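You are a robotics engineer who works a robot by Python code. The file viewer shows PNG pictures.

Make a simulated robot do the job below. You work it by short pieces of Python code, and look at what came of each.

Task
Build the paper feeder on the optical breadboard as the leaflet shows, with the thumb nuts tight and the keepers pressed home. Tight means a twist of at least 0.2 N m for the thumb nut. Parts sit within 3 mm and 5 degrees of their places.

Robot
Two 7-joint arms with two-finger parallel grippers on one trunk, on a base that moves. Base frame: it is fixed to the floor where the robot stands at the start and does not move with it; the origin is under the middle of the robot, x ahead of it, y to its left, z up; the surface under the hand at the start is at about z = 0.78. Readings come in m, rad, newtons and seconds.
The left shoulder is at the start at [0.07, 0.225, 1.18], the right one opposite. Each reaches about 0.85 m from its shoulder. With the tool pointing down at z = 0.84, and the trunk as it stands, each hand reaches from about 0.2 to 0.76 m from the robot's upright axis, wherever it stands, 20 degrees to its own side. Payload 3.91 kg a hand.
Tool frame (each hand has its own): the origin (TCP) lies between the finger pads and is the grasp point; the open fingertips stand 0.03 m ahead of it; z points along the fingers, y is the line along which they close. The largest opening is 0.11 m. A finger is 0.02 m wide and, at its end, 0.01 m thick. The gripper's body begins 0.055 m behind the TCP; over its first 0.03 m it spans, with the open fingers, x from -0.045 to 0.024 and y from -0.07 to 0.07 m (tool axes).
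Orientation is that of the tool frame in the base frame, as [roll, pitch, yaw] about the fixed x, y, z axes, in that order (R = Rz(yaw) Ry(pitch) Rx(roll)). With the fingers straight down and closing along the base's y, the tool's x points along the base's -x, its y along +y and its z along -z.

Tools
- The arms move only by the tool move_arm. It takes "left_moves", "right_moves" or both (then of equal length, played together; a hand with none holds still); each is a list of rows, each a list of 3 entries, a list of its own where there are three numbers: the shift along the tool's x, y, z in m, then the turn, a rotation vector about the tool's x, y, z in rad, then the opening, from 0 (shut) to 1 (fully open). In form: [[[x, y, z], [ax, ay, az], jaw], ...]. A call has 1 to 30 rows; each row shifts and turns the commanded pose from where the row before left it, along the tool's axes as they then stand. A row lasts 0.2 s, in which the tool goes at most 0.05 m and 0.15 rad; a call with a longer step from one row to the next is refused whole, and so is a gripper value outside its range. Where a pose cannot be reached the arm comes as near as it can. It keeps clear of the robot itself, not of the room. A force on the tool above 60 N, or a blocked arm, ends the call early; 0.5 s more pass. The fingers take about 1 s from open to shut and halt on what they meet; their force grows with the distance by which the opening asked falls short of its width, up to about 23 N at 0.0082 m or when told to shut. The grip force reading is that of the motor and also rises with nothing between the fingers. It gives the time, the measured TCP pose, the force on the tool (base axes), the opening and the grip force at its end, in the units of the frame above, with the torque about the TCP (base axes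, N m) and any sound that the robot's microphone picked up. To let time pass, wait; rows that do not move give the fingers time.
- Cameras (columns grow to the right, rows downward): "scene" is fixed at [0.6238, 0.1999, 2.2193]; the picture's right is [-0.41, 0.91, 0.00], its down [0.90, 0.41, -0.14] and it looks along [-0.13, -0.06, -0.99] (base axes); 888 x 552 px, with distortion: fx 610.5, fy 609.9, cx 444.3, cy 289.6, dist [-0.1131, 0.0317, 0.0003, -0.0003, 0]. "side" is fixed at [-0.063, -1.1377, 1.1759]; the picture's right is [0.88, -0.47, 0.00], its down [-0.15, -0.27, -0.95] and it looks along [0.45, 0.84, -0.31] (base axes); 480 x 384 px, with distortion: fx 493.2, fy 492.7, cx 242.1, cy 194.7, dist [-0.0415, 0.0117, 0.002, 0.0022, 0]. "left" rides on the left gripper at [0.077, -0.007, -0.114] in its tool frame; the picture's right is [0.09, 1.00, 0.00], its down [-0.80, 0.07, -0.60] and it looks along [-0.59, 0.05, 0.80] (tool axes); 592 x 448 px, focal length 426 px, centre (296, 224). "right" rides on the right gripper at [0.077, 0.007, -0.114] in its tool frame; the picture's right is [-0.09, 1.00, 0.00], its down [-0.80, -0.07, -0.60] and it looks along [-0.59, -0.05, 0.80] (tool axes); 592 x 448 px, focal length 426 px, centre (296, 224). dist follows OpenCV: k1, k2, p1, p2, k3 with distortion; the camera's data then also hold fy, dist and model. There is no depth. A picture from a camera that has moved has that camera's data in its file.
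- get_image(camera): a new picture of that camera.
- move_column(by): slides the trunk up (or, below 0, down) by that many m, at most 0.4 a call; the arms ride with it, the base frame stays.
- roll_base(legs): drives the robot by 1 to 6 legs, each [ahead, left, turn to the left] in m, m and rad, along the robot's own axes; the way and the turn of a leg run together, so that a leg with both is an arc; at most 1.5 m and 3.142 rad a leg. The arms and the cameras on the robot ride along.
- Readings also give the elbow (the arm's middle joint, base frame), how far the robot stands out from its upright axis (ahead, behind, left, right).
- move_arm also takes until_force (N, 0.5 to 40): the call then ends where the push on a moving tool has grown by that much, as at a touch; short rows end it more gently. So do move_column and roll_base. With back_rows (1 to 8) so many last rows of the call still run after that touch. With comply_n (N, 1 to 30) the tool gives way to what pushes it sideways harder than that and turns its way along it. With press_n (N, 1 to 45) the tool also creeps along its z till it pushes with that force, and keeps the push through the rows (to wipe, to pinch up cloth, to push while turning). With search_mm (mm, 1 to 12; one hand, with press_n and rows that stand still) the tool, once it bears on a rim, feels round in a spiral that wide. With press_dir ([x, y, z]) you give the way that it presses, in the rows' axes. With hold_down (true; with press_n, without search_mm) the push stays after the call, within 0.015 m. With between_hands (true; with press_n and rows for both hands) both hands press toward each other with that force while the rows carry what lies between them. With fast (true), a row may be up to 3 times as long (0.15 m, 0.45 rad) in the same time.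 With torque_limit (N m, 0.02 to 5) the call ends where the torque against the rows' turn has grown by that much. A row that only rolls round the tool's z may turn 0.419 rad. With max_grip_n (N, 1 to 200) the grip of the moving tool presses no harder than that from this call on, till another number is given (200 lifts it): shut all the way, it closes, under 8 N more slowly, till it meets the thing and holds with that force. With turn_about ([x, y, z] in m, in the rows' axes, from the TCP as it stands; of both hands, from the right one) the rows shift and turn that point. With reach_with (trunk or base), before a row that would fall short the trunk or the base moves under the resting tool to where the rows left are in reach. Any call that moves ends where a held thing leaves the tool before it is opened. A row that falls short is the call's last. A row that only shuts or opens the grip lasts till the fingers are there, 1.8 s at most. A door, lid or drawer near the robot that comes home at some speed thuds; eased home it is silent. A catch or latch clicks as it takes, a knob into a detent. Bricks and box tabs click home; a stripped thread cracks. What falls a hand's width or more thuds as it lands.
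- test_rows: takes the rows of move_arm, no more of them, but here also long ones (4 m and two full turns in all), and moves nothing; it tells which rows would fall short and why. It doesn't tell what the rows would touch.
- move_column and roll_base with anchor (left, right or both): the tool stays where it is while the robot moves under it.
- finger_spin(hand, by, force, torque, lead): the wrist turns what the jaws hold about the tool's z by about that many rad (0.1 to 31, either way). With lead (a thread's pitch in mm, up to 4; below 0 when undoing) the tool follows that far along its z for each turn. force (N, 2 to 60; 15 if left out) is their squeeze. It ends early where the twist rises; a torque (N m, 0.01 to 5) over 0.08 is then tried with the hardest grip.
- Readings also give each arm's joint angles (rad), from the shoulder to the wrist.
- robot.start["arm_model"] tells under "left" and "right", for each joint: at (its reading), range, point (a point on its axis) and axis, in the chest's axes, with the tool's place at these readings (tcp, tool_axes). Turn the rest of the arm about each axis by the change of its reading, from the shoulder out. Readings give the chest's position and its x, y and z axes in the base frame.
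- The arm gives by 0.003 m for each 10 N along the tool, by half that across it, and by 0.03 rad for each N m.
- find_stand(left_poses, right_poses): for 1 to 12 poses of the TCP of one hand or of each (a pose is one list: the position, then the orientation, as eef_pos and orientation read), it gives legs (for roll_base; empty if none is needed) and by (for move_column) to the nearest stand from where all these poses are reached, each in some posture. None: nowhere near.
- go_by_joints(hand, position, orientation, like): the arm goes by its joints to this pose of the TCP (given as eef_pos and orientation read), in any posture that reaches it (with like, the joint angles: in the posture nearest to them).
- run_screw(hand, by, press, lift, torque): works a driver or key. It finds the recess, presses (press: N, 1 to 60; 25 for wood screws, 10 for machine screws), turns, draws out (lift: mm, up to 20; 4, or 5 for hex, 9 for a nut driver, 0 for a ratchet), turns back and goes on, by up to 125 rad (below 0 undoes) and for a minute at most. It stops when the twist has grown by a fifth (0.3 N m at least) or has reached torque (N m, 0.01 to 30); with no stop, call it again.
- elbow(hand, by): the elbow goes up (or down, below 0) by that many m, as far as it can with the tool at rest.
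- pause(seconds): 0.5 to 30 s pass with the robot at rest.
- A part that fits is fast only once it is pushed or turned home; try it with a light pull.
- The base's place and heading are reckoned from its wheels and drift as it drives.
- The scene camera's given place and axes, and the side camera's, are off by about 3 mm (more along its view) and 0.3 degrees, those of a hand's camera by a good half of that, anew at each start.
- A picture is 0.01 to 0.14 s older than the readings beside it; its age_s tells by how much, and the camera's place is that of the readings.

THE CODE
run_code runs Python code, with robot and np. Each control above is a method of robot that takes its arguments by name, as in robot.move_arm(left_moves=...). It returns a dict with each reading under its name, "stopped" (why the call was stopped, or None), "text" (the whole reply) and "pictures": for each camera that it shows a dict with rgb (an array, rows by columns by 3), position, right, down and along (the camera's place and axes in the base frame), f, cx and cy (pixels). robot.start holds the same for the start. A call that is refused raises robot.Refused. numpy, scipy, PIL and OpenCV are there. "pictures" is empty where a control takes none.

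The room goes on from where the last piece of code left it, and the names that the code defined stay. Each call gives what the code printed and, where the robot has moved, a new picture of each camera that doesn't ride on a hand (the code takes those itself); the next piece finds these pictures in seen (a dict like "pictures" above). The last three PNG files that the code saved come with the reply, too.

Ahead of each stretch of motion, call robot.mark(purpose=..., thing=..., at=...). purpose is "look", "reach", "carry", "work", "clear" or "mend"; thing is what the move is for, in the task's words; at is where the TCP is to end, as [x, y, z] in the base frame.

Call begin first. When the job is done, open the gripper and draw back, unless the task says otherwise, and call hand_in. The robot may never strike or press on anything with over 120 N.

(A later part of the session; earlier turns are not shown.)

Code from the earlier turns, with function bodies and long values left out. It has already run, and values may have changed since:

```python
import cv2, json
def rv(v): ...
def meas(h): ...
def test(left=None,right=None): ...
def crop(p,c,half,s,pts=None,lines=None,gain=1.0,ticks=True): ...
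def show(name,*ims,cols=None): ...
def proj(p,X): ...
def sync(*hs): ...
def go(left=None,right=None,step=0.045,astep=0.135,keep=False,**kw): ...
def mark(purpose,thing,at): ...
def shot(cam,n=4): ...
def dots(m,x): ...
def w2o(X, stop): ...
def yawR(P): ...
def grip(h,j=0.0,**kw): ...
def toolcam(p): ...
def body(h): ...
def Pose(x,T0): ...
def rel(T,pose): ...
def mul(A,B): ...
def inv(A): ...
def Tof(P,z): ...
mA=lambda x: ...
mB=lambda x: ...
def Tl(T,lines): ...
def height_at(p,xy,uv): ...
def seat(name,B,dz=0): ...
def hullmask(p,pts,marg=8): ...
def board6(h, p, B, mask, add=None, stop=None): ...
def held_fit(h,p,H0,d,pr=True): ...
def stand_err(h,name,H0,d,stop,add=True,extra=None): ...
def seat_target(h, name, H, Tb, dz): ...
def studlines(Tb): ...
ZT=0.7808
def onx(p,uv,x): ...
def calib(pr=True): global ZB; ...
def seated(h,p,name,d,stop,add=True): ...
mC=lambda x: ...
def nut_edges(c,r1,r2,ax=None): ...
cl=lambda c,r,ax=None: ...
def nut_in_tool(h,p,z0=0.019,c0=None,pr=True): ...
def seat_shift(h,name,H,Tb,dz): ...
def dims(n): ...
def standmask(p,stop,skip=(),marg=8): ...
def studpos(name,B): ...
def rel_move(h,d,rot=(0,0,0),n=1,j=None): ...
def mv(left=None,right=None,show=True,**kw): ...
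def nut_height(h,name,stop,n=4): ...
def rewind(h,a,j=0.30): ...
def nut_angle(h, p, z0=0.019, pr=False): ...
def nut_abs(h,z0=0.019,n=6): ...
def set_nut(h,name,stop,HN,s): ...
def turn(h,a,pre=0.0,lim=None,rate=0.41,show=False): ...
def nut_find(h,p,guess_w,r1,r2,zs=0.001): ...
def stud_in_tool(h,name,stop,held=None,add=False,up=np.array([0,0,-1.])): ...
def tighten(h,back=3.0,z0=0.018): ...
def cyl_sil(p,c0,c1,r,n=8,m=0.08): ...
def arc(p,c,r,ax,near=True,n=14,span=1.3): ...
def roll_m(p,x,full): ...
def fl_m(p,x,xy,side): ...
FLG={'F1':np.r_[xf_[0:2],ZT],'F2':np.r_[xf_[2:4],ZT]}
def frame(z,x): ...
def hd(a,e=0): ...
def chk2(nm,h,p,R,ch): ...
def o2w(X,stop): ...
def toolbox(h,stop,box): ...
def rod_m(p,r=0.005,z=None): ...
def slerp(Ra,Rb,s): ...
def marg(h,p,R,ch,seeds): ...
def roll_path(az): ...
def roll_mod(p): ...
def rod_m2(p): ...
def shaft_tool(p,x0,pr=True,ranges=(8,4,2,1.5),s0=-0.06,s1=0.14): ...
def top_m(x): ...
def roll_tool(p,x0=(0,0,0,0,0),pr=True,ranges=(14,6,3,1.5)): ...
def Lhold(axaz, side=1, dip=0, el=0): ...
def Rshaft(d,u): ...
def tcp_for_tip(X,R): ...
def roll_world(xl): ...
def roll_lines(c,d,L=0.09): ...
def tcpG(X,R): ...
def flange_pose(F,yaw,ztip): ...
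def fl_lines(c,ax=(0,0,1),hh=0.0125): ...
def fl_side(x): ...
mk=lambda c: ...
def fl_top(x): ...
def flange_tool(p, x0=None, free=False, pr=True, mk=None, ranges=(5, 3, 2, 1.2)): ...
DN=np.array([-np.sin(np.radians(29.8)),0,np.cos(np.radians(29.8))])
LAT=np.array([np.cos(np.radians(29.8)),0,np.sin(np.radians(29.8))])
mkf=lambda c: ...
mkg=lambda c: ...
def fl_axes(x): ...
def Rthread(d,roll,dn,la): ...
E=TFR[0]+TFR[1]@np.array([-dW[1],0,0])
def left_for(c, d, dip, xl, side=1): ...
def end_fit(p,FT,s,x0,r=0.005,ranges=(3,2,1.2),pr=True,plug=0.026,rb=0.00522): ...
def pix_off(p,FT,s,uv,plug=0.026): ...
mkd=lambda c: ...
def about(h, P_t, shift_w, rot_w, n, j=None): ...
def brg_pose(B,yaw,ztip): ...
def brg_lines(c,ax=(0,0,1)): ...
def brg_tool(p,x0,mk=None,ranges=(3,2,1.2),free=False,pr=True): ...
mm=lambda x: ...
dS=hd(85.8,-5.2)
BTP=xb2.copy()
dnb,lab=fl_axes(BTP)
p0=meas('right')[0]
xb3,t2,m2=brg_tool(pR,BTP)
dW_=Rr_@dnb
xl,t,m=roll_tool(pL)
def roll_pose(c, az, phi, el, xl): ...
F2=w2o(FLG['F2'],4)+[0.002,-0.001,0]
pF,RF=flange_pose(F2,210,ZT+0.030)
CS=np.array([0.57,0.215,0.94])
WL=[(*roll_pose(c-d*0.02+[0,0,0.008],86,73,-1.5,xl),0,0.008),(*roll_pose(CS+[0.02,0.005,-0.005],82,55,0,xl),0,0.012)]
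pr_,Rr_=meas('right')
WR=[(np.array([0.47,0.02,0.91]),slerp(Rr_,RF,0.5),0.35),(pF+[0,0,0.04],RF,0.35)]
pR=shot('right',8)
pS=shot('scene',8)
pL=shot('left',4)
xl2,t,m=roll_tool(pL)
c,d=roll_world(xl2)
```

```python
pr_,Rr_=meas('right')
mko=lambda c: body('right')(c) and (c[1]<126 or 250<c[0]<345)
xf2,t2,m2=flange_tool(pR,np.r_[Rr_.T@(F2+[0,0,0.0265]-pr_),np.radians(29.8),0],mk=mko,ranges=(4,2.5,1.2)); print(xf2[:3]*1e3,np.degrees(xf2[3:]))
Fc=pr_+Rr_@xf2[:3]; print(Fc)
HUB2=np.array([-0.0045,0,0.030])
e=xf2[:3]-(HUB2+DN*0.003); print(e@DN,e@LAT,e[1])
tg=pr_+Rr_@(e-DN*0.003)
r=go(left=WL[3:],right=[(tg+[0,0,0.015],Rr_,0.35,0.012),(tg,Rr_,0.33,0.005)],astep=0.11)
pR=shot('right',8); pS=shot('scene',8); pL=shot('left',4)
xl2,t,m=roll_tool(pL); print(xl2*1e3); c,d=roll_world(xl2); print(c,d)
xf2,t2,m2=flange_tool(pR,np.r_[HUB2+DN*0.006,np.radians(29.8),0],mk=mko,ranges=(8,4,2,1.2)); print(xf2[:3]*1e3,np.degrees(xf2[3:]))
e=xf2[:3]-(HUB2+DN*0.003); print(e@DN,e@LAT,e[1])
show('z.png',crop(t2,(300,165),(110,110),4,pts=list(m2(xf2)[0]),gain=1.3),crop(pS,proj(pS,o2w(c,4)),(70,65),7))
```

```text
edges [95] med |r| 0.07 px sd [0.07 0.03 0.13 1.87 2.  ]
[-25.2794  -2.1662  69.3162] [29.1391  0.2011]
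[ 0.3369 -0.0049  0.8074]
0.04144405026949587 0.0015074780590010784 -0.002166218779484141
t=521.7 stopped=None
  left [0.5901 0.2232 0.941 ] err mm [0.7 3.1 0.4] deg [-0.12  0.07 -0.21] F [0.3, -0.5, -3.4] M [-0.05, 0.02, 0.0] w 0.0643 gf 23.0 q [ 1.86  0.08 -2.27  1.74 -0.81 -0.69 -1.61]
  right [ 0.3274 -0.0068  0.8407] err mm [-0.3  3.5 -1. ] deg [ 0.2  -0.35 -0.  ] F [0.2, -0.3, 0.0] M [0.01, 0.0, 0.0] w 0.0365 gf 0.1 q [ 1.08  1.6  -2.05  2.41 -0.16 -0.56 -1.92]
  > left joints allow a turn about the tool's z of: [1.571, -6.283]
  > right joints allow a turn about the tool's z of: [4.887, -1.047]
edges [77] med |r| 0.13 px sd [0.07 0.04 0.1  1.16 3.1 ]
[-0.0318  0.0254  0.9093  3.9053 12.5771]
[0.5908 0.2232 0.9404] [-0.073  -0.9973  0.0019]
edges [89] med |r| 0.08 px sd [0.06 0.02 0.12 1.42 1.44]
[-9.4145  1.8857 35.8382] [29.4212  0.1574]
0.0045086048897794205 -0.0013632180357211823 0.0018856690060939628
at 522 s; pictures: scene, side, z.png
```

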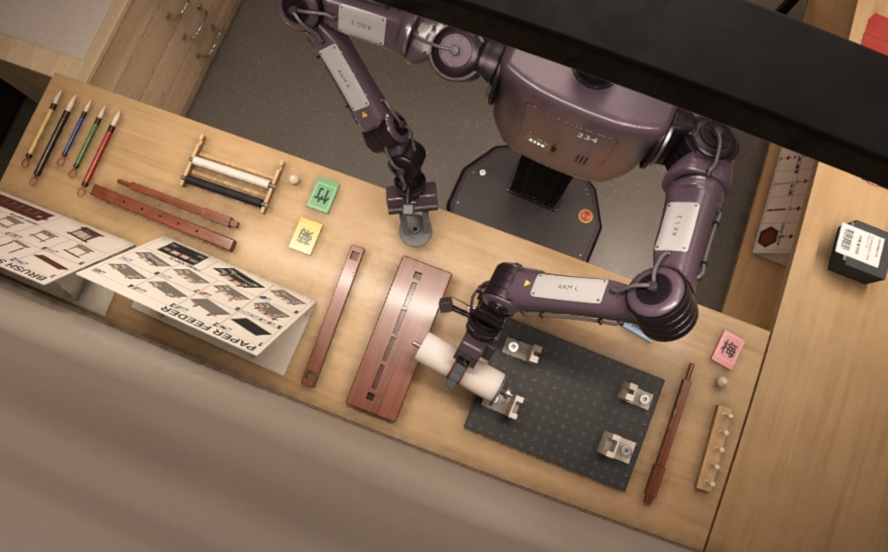

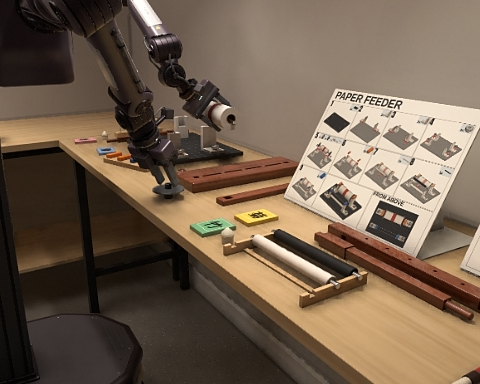

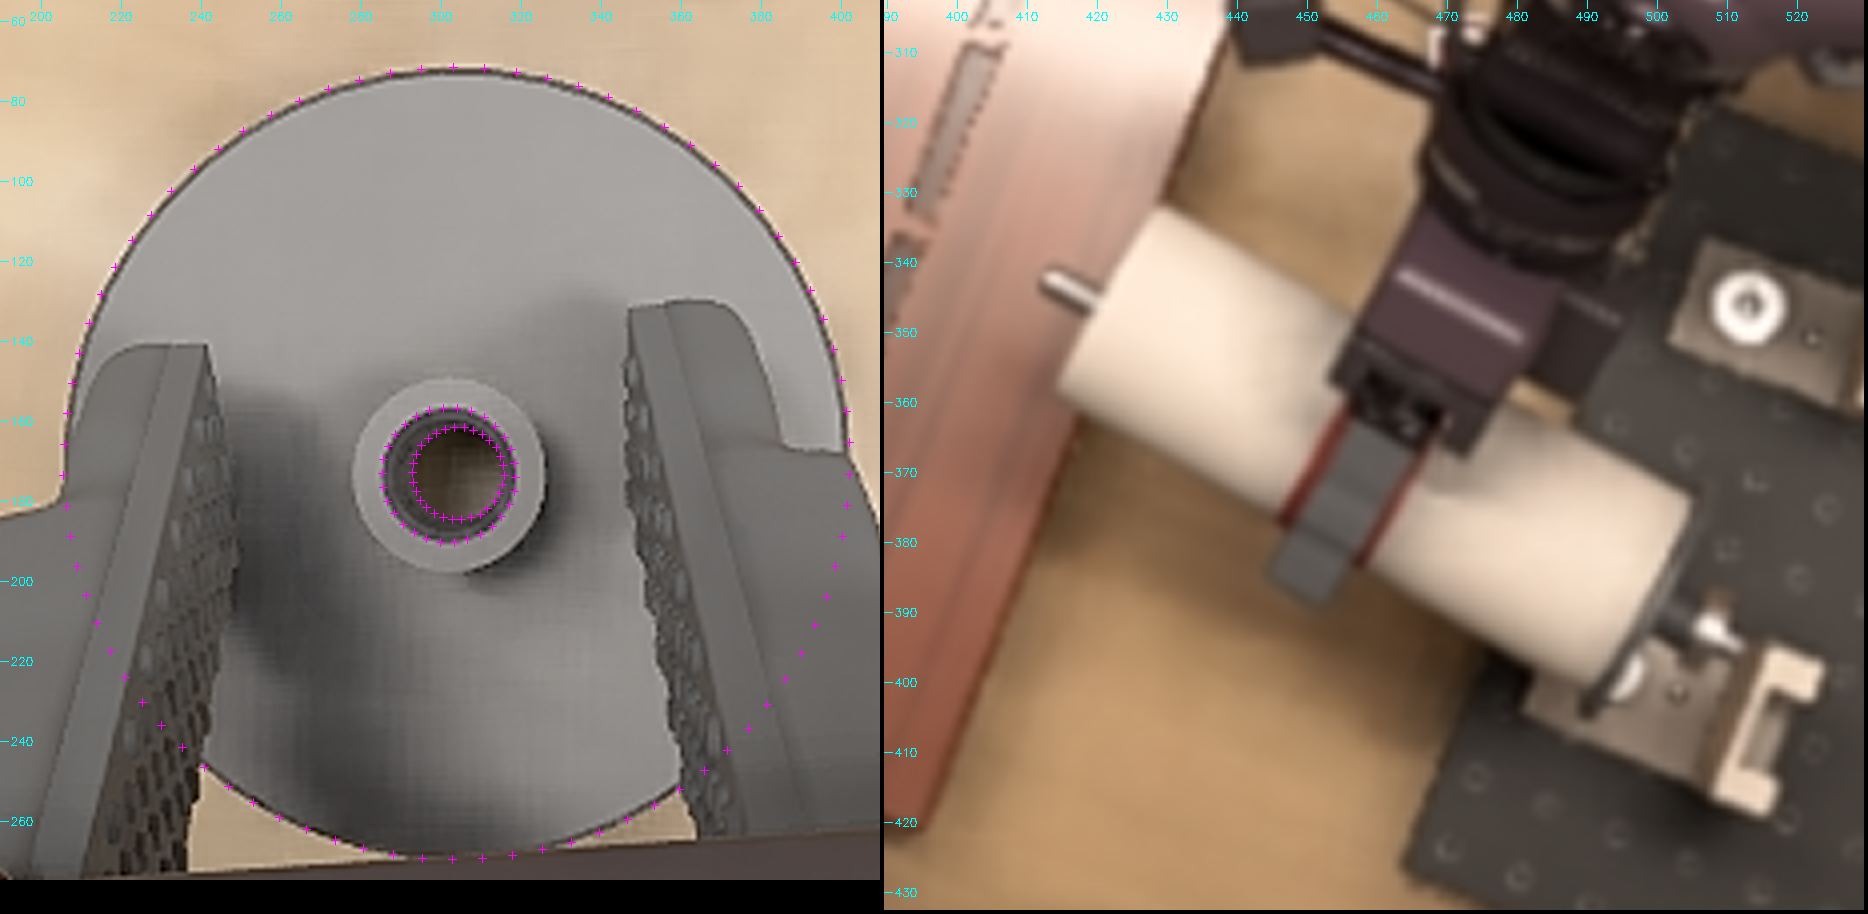

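```python
xl=xl2.copy()
lat=LAT*(e@LAT)+[0,e[1],0]
r=mv(right=[[list(DN*0.002+lat),[0,0,0],0.30],[list(DN*(e@DN-0.002)),[0,0,0],0.24],[[0,0,0],[0,0,0],0.0]],show=False)
d2=hd(86,-3); up2=np.array([0,0,1.])-d2*d2[2]; up2/=np.linalg.norm(up2)
cB=E-d2*(0.09+0.031)-up2*0.001
pB,RB=roll_pose(cB,-94,-50,3,xl)
sync(); pr_,Rr_=meas('right')
FT=np.r_[HUB2+DN*0.003,np.radians(29.5),0]; dn,la=fl_axes(FT); PLUG_T=FT[:3]+dn*0.026
dS=hd(86,-1.0); RT=Rthread(dS,30,dn,la)
near=cB-d2*(0.09+0.024)-up2*0.008
pr1=near-dS*0.02-RT@PLUG_T+[0.002,0,0]
mark('carry','second flange onto the shaft',pr1+dS*0.07)
WL=[(pB-d2*0.02+[0,0,0.015],RB,0,0.008),(pB-d2*0.008,RB,0,0.005),(pB,RB,0,0.002)]
WR=[(pr_+[0,0,0.012],Rr_,0,0.012),(pr_+[0.01,-0.005,0.05],slerp(Rr_,RT,0.08),0),(np.array([0.47,-0.005,0.90]),slerp(Rr_,RT,0.55),0),(pr1-dS*0.025+[-0.01,0,0.01],RT,0,0.035),(pr1,RT,0,0.012)]
rr=test(left=WL,right=WR)
if 'every row' in rr['text']:
    r=go(left=WL,right=WR)
    pR=shot('right',10); pS=shot('scene',8); pL=shot('left',4)
    xl2,t,m=roll_tool(pL); print(xl2*1e3); c,d=roll_world(xl2); print(c,d,(c-cB)*1e3)
    xf2,t2,m2=flange_tool(pR,FT,mk=mkg,free=False,ranges=(4,2,1.2)); print(xf2[:3]*1e3,np.degrees(xf2[3:]))
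    show('z.png',crop(t2,(298,168),(22,22),16,gain=2),crop(pS,(455,375),(75,50),8),crop(t2,(300,165),(110,110),3.5,pts=list(m2(xf2)[0]),gain=1.8),cols=2)
```

```text
every row is in reach
t=527.3 stopped=None
  left [0.61   0.2371 0.8761] err mm [ 1.8 -2.1 -1.3] deg [ 0.18 -0.22 -0.4 ] F [-0.9, 0.0, -4.3] M [-0.05, -0.01, -0.01] w 0.0643 gf 23.3 q [ 1.62  0.22 -2.23  1.63 -0.56 -0.81 -1.97]
  right [0.588  0.0475 0.8823] err mm [-0.1 -1.2  0.7] deg [ 0.   -0.34  0.1 ] F [0.4, 1.0, -0.3] M [-0.02, 0.01, 0.0] w 0.0164 gf 23.0 q [ 1.01  1.05 -1.76  1.5   0.25  0.52  0.01]
  > left joints allow a turn about the tool's z of: [1.396, -5.585]
  > right joints allow a turn about the tool's z of: [4.014, -3.316]
edges [85] med |r| 0.10 px sd [0.06 0.04 0.1  1.06 2.7 ]
[ 0.0147 -0.0092  0.9764  5.0714 10.1248]
[0.6107 0.237  0.8755] [-0.0795 -0.9956  0.0496] [ 1.9161 -2.1246 -1.3496]
edges [79] med |r| 0.10 px sd [0.06 0.03 0.15 1.59 1.67]
[-6.0087  0.1526 32.6375] [29.4183  0.0664]
at 527 s; pictures: scene, side, z.png
```

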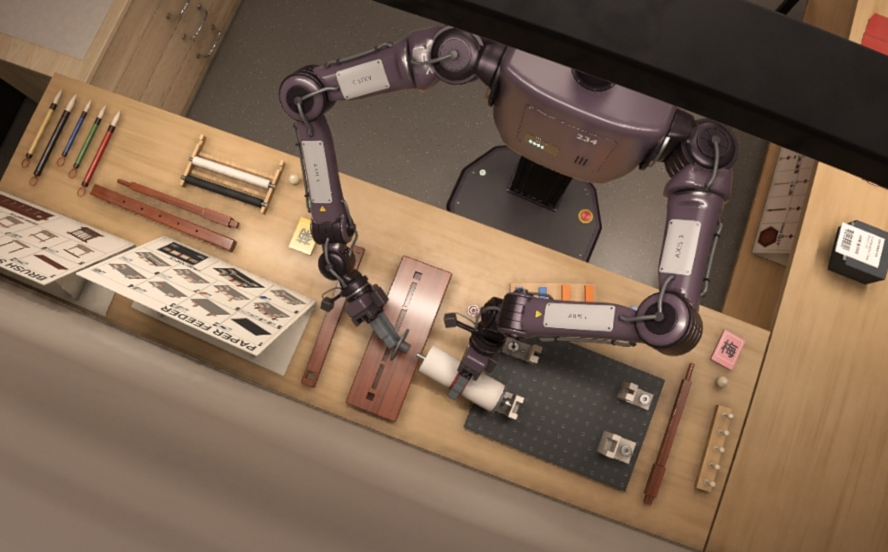

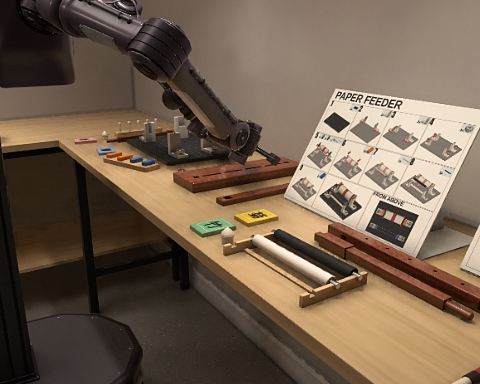

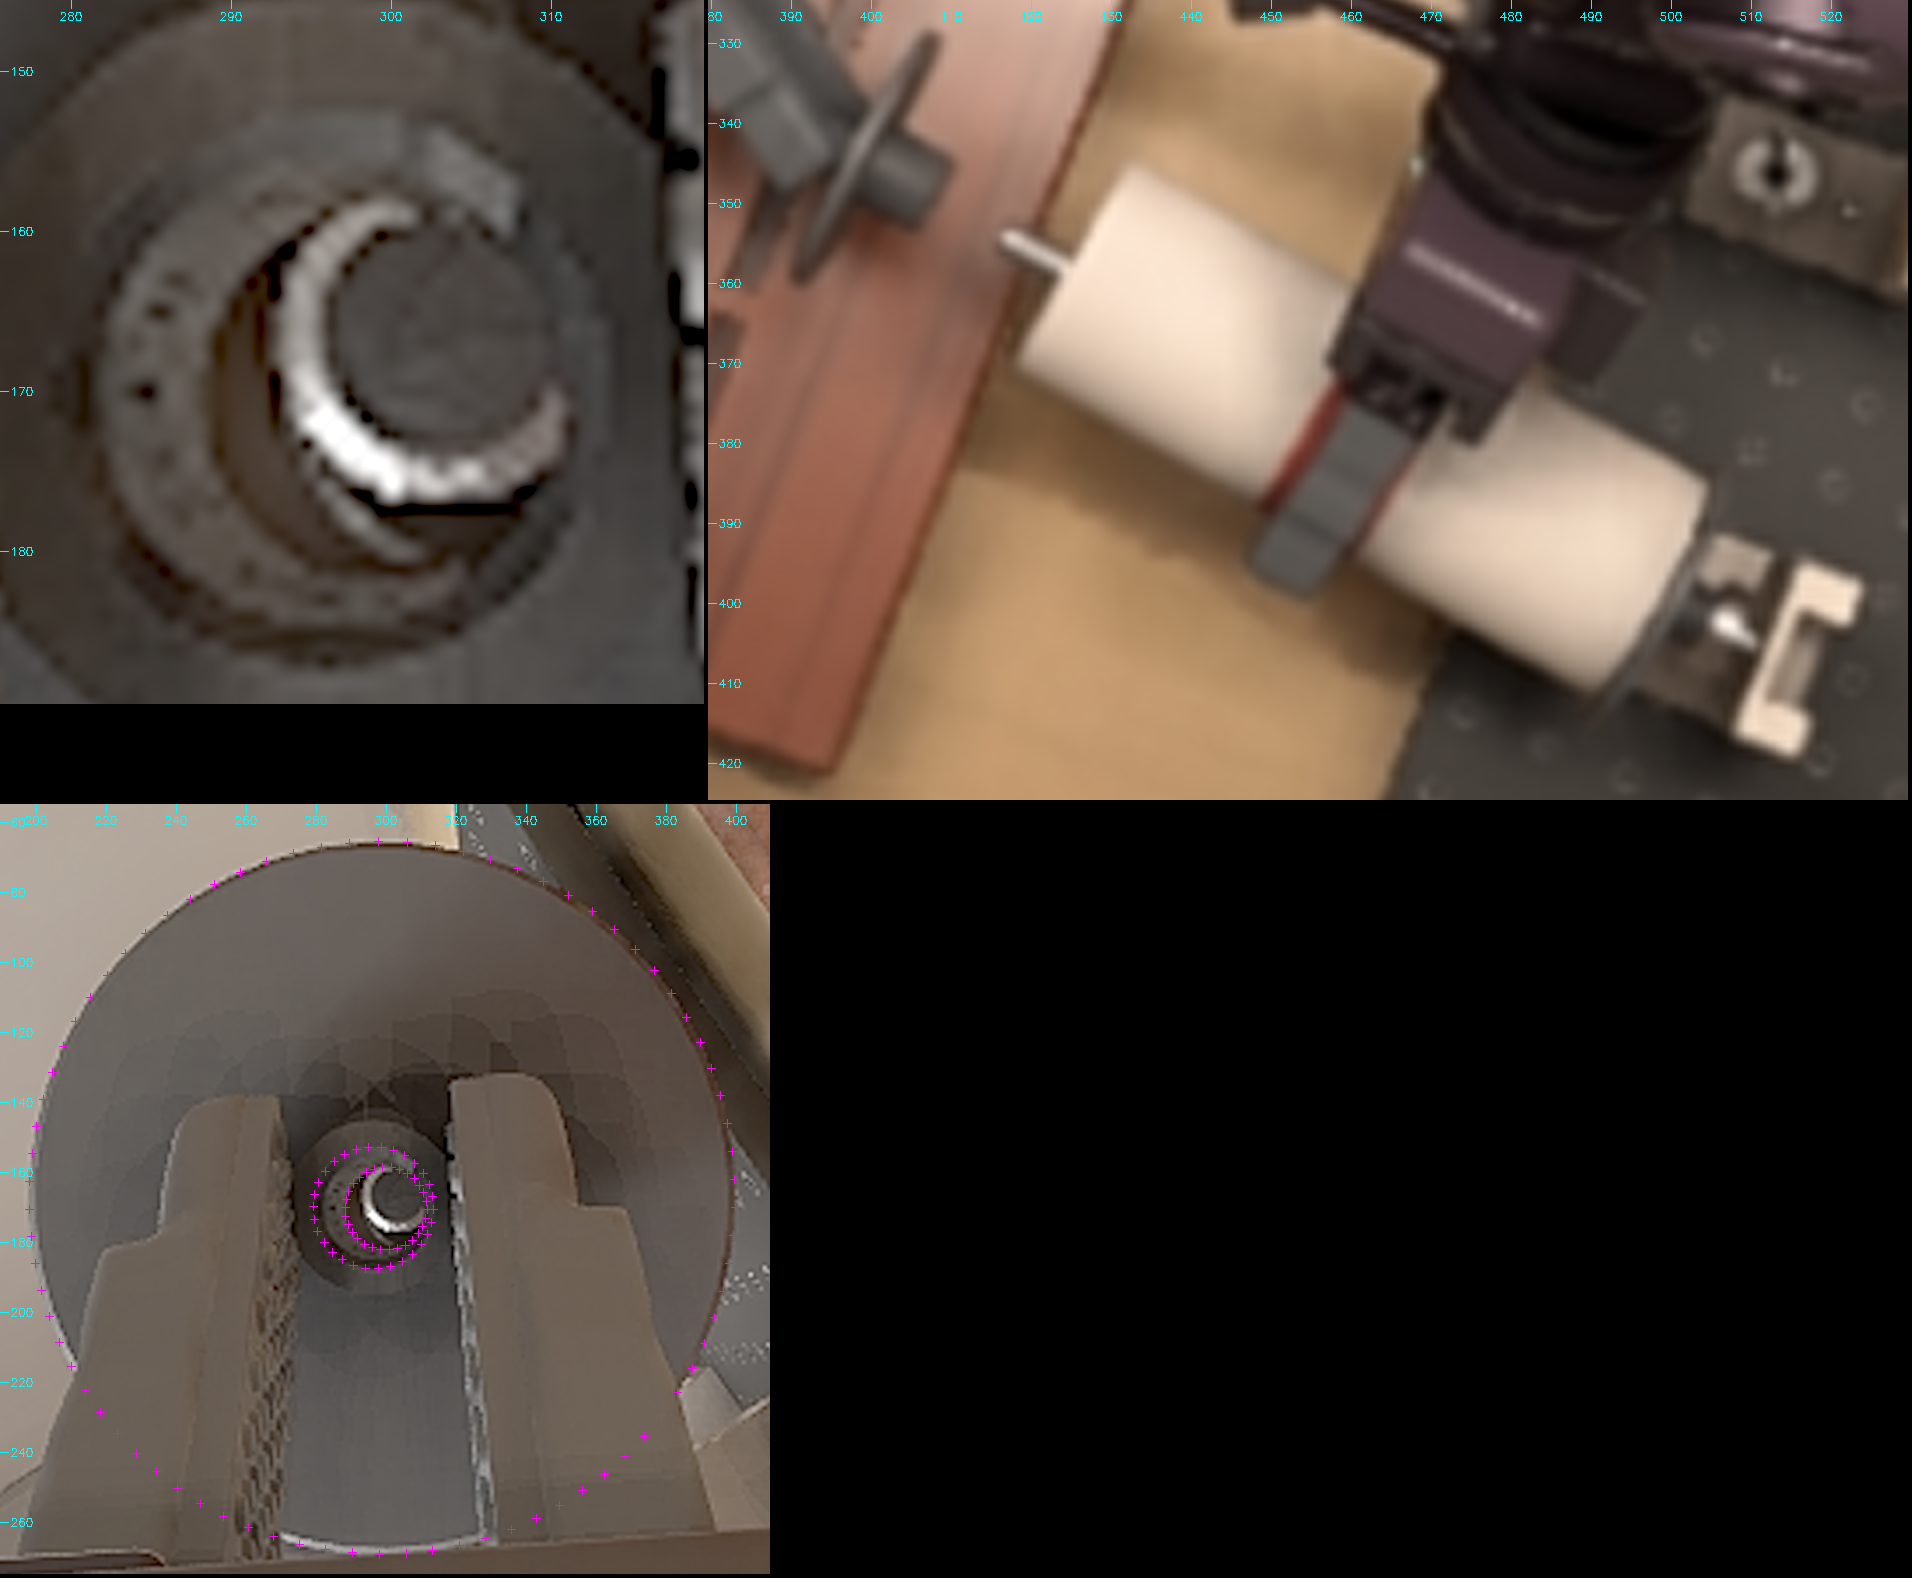

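```python
FT=xf2.copy(); dn,la=fl_axes(FT); yy=np.cross(dn,la); PLUG_T=FT[:3]+dn*0.026
x0=pix_off(pR,FT,0.021,(303.3,166)); xe,t2,m2,poly=end_fit(pR,FT,0.021,x0,r=0.00375,ranges=(2,1.2)); print(x0*1e3,xe*1e3)
pl,Rl=meas('left')
r=mv(left=rel_move('left',Rl.T@(-d*0.0045),n=4),right=rel_move('right',dn*0.014+la*xe[0]+yy*xe[1],n=4))
pR=shot('right',10); pS=shot('scene',8); pL=shot('left',4)
xl2,t,m=roll_tool(pL); print(xl2*1e3); c,d=roll_world(xl2); print(c,d,(c-cB)*1e3)
xe,t2,m2,poly=end_fit(pR,FT,0.007,np.zeros(2),r=0.00375,ranges=(4,2,1.2)); print(xe*1e3)
show('z.png',crop(t2,(298,168),(22,22),16,pts=list(m2(xe)[0]),lines=[m2(np.zeros(2))[0]],gain=2),crop(pS,(455,375),(75,50),8),cols=2)
```

```text
edges [31] med |r| 0.09 px sd [0.05 0.04]
[2.0226 1.1349] [1.7222 0.9276]
t=528.6 stopped=None
  left [0.609  0.2419 0.8752] err mm [-1.4  0.3 -0.7] deg [0. 0. 0.] F [0.4, 0.0, -3.5] M [-0.04, 0.0, -0.03] w 0.0643 gf 22.8 q [ 1.62  0.24 -2.24  1.64 -0.55 -0.81 -1.98]
  right [0.5898 0.0628 0.88  ] err mm [-0.2  1.4 -0.4] deg [-0.04  0.03  0.25] F [0.4, -0.4, -0.1] M [0.01, -0.02, 0.01] w 0.0164 gf 22.7 q [ 1.01  1.02 -1.76  1.5   0.24  0.5   0.01]
  > left joints allow a turn about the tool's z of: [1.396, -5.585]
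  > right joints allow a turn about the tool's z of: [4.189, -3.316]
edges [85] med |r| 0.10 px sd [0.06 0.04 0.1  1.06 2.71]
[ 0.0147 -0.0096  0.9794  5.0654 10.0506]
[0.6098 0.2418 0.8746] [-0.0795 -0.9956  0.0497] [ 0.9186  2.6751 -2.2513]
edges [37] med |r| 0.12 px sd [0.05 0.04]
[-1.3785  0.2922]
at 529 s; pictures: scene, side, z.png
```

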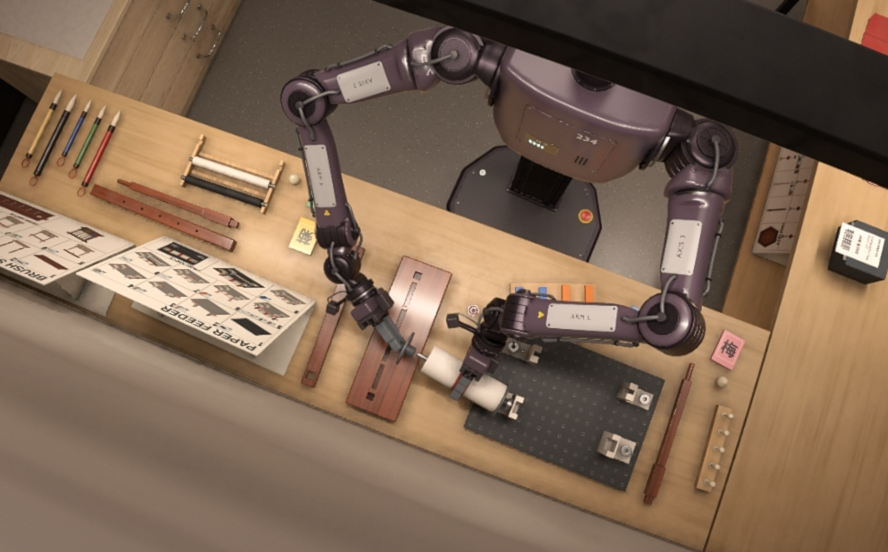

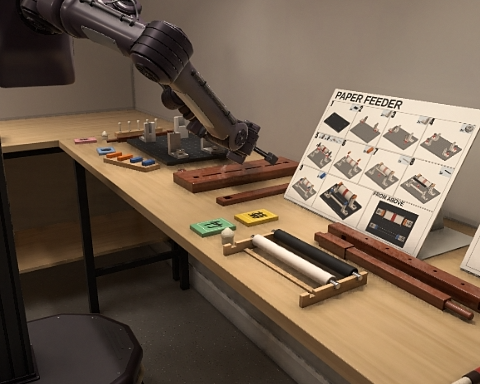

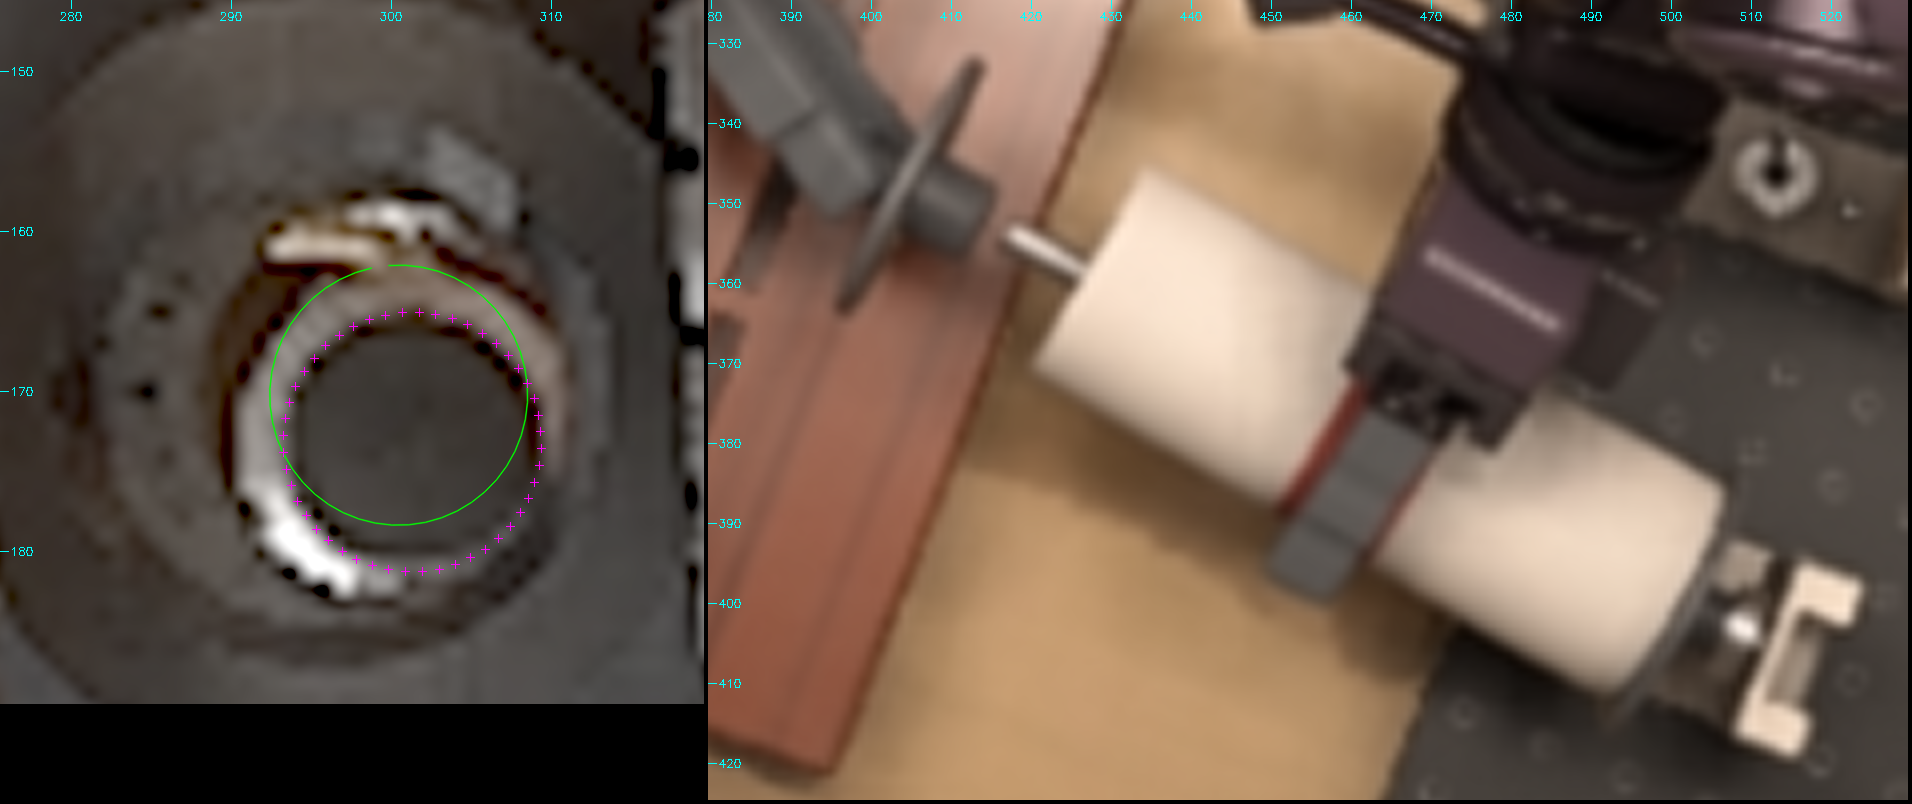

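```python
r=mv(right=rel_move('right',dn*0.003+la*xe[0]+yy*xe[1],n=1)+rel_move('right',dn*0.018,n=5),until_force=4)
pR=shot('right',10); pS=shot('scene',8)
t2=toolcam(pR['raw'])
show('z.png',crop(t2,(298,168),(22,22),16,gain=2),crop(pS,(455,375),(75,50),8),cols=2)
```

```text
t=530.1 stopped=None
  left [0.6089 0.2422 0.8752] err mm [-0.1  0.3  0. ] deg [0. 0. 0.] F [2.0, -0.5, -4.5] M [-0.1, 0.02, 0.01] w 0.0643 gf 22.9 q [ 1.62  0.24 -2.24  1.64 -0.55 -0.81 -1.98]
  right [0.5885 0.0832 0.882 ] err mm [-1.3 -0.6  1.9] deg [-0.08  0.06 -0.18] F [0.2, -0.2, -1.3] M [-0.02, -0.01, 0.02] w 0.0166 gf 23.3 q [ 1.    1.   -1.75  1.53  0.23  0.44  0.  ]
  > right joints allow a turn about the tool's z of: [4.189, -3.316]
at 530 s; pictures: scene, side, z.png
```

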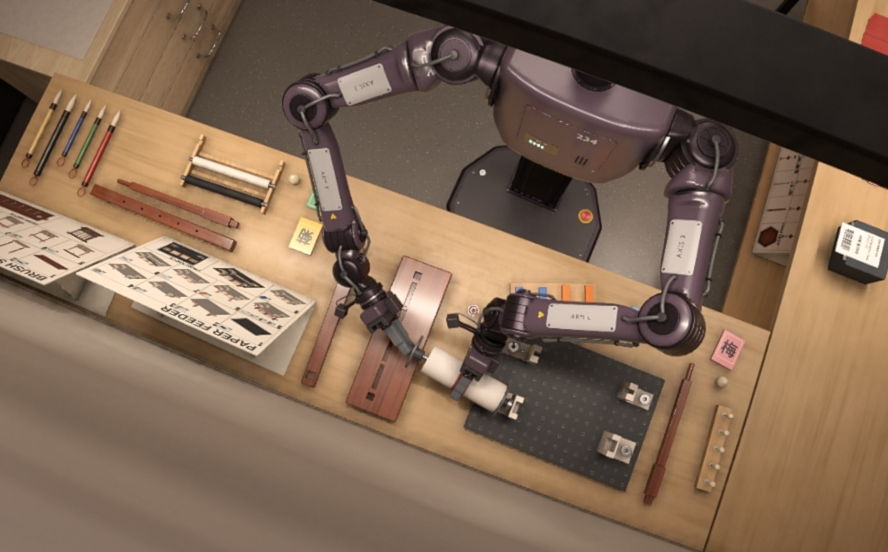

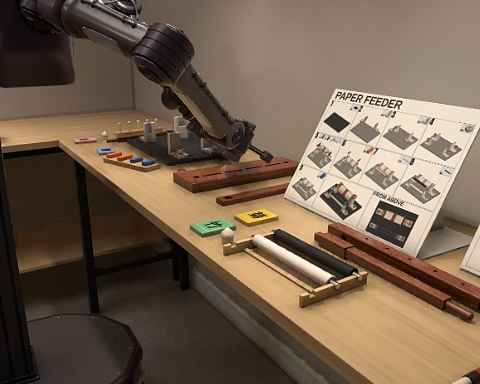

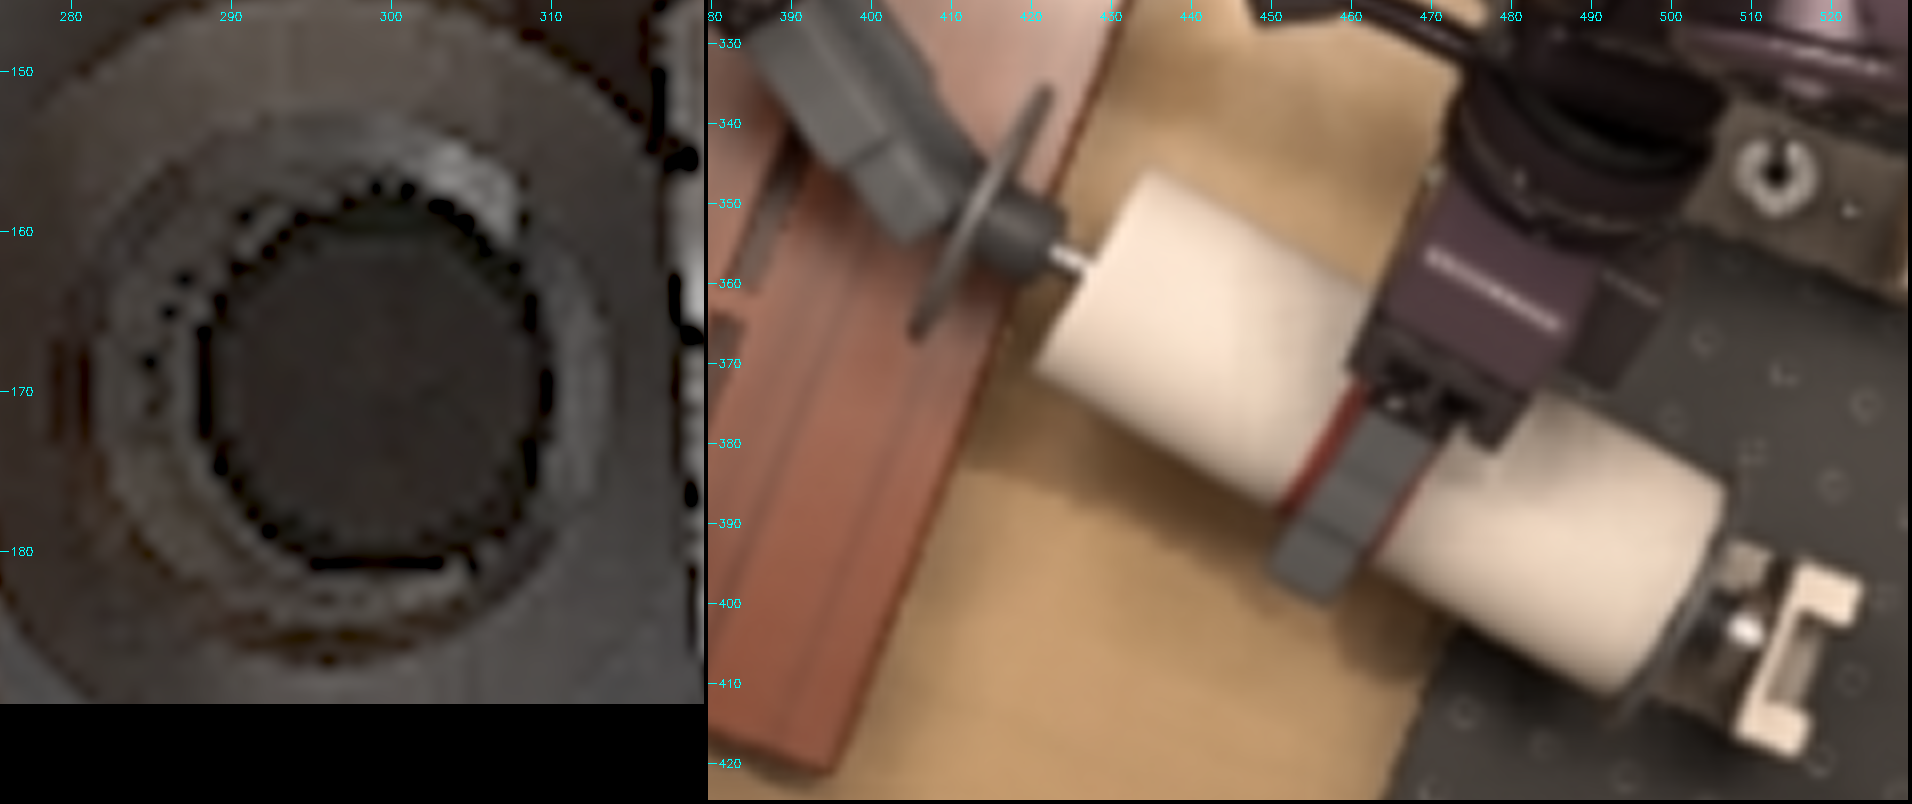

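```python
pr_,Rr_=meas('right'); dR=-d
dW_=Rr_@dn; wv=np.cross(dW_,[0,0,1.]); wv/=np.linalg.norm(wv); upv=np.cross(wv,dW_)
print('plug tip rel mouth (wall, axis, up)',[round(1e3*float((pr_+Rr_@PLUG_T-(c-dR*0.09))@v),1) for v in (wv,dR,upv)], dW_,dR)
mark('work','second flange into the paper roll',pr_+dW_*0.033+upv*0.006)
rows=about('right',PLUG_T,dW_*0.005+upv*0.0062-wv*0.0004,-wv*np.radians(2.0),4)
dT=rv(Rr_.T@(wv*np.radians(2.0)))@(Rr_.T@dR); print(dT,dn)
rows+=rel_move('right',dT*0.029,n=9)
r=mv(right=rows,until_force=3.5)
pR=shot('right',10); pS=shot('scene',8); pL=shot('left',4)
xl2,t,m=roll_tool(pL); print(xl2*1e3); c,d=roll_world(xl2); print(c,d,(c-cB)*1e3)
t2=toolcam(pR['raw'])
show('z.png',crop(t2,(298,168),(22,22),16,gain=2),crop(pS,(455,375),(75,50),8),cols=2)
```

```text
plug tip rel mouth (wall, axis, up) [-0.0, -12.3, -3.9] [ 0.0686  0.9975 -0.019 ] [ 0.0795  0.9956 -0.0497]
[-0.4846 -0.0103  0.8747] [-0.4912 -0.0012  0.8711]
t=533.5 stopped=stopped in row 13 (right hand): the force on the tool changed by as much as was asked; the commanded pose now lies on the row's line, as far along as the tool got
  left [0.6087 0.2408 0.8775] err mm [-0.2 -1.4  2.3] deg [0.07 0.17 0.45] F [-0.3, -0.4, -4.9] M [-0.05, -0.03, 0.02] w 0.0643 gf 22.4 q [ 1.61  0.23 -2.23  1.63 -0.55 -0.82 -1.97]
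  right [0.5918 0.1144 0.8878] err mm [ 1.  -3.1 -0.9] deg [-0.14 -0.   -0.06] F [-1.0, -0.3, 0.3] M [0.0, -0.01, -0.01] w 0.0166 gf 22.6 q [ 1.04  0.95 -1.76  1.56  0.19  0.35 -0.01]
  > right joints allow a turn about the tool's z of: [4.189, -3.316]
  > stopped in row 13 (right hand): the force on the tool changed by as much as was asked; the commanded pose now lies on the row's line, as far along as the tool got
edges [85] med |r| 0.12 px sd [0.06 0.04 0.1  1.07 2.81]
[ 0.0191 -0.0124  1.007   3.7301 17.7421]
[0.6095 0.2407 0.8769] [-0.0649 -0.9969  0.0447] [0.6402 1.5747 0.0311]
at 533 s; pictures: scene, side, z.png
```

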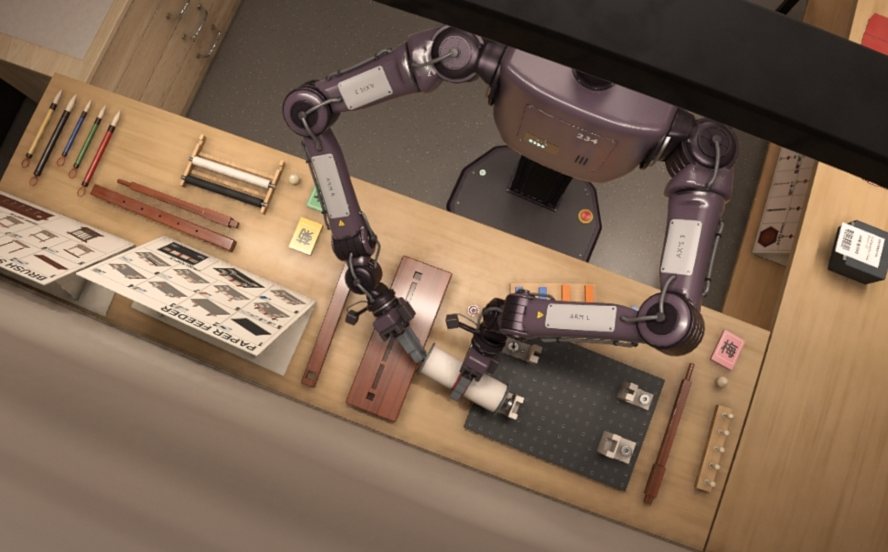

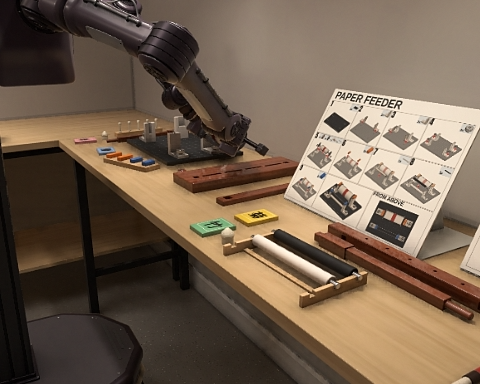

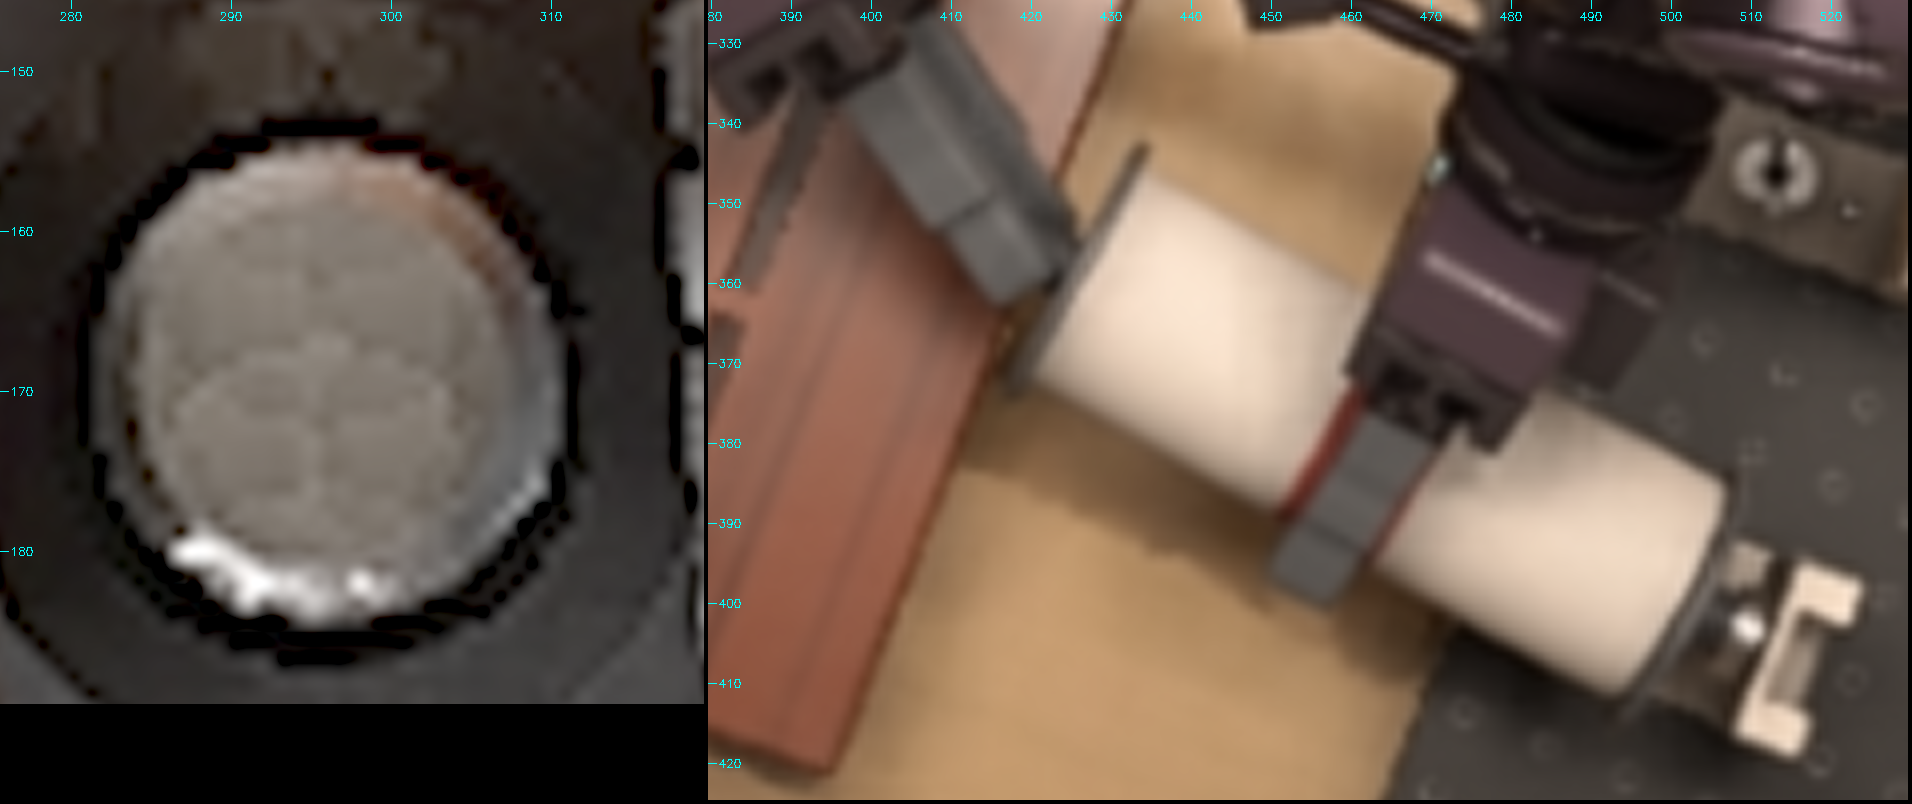

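```python
sync(); pr_,Rr_=meas('right'); dW_=Rr_@dn
mark('clear','second flange',pr_-dW_*0.036)
r=go(right=[(pr_,Rr_,0.3),(pr_,Rr_,0.33),(pr_,Rr_,0.33),(pr_-dW_*0.036,Rr_,0.35,0.018)])
pR=shot('right',8); FL2_R=pR; pS=shot('scene',16); pL=shot('left',4)
xl2,t,m=roll_tool(pL); print(xl2*1e3); c,d=roll_world(xl2); print(c,d,(c-cB)*1e3)
FLT2=flange_tool(FL2_R,np.r_[FT[:3]+dn*0.036,FT[3],0],mk=lambda c:body('right')(c) and (c[1]<126 or 250<c[0]<345),ranges=(4,2,1.2))
def axial(p,c,d,stop,half=0.14,wid=0.05,res=0.00015):
    # scene picture resampled in the level plane through the axis; columns: along d
    w=np.cross([0,0,1.],d);w/=np.linalg.norm(w)
    s=np.arange(-half,half,res);u=np.arange(-wid,wid,res);Sg,Ug=np.meshgrid(s,u)
    X=c+Sg.reshape(-1,1)*d-Ug.reshape(-1,1)*w
    uv=proj(p,o2w(X,stop)).reshape(len(u),len(s),2).astype(np.float32)
    o=cv2.remap(p['rgb'].astype(np.float32),uv[...,0],uv[...,1],cv2.INTER_CUBIC);o=np.clip(255*(np.clip(o,0,255)/255)**(1/1.4),0,255).astype(np.uint8).copy()
    for k in range(-int(half*1000)//10*10,int(half*1000),10):
        x=int((k/1000+half)/res);cv2.line(o,(x,0),(x,14),(0,255,255),1);cv2.putText(o,str(k),(x-14,28),0,0.45,(0,255,255),1)
        cv2.line(o,(x,o.shape[0]//2+120),(x,o.shape[0]//2+135),(0,255,255),1)
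    return o
show('z.png',axial(pS,c,-d,4),crop(FL2_R,(298,160),(100,90),3.5,gain=1.6),cols=1)
```

```text
t=535.4 stopped=None
  left [0.6086 0.2413 0.8774] err mm [-0.1  0.5 -0.1] deg [-0.07 -0.17 -0.05] F [0.8, -1.0, -5.2] M [0.0, 0.03, -0.03] w 0.0643 gf 23.1 q [ 1.61  0.23 -2.24  1.63 -0.55 -0.82 -1.97]
  right [0.5888 0.0762 0.8903] err mm [-0.5 -2.3  0.5] deg [-0.16  0.05  0.07] F [0.0, 1.4, -0.4] M [0.0, 0.03, -0.04] w 0.0384 gf 0.1 q [ 1.04  1.03 -1.76  1.56  0.18  0.42 -0.02]
  > right joints allow a turn about the tool's z of: [4.014, -3.316]
edges [85] med |r| 0.13 px sd [0.06 0.04 0.1  1.06 2.79]
[ 0.0245 -0.0107  1.0144  3.6496 17.4375]
[0.6094 0.2412 0.8768] [-0.066  -0.9968  0.046 ] [ 0.5461  2.0672 -0.0721]
edges [78] med |r| 0.13 px sd [0.08 0.04 0.17 2.55 2.76]
at 535 s; pictures: scene, side, z.png
```

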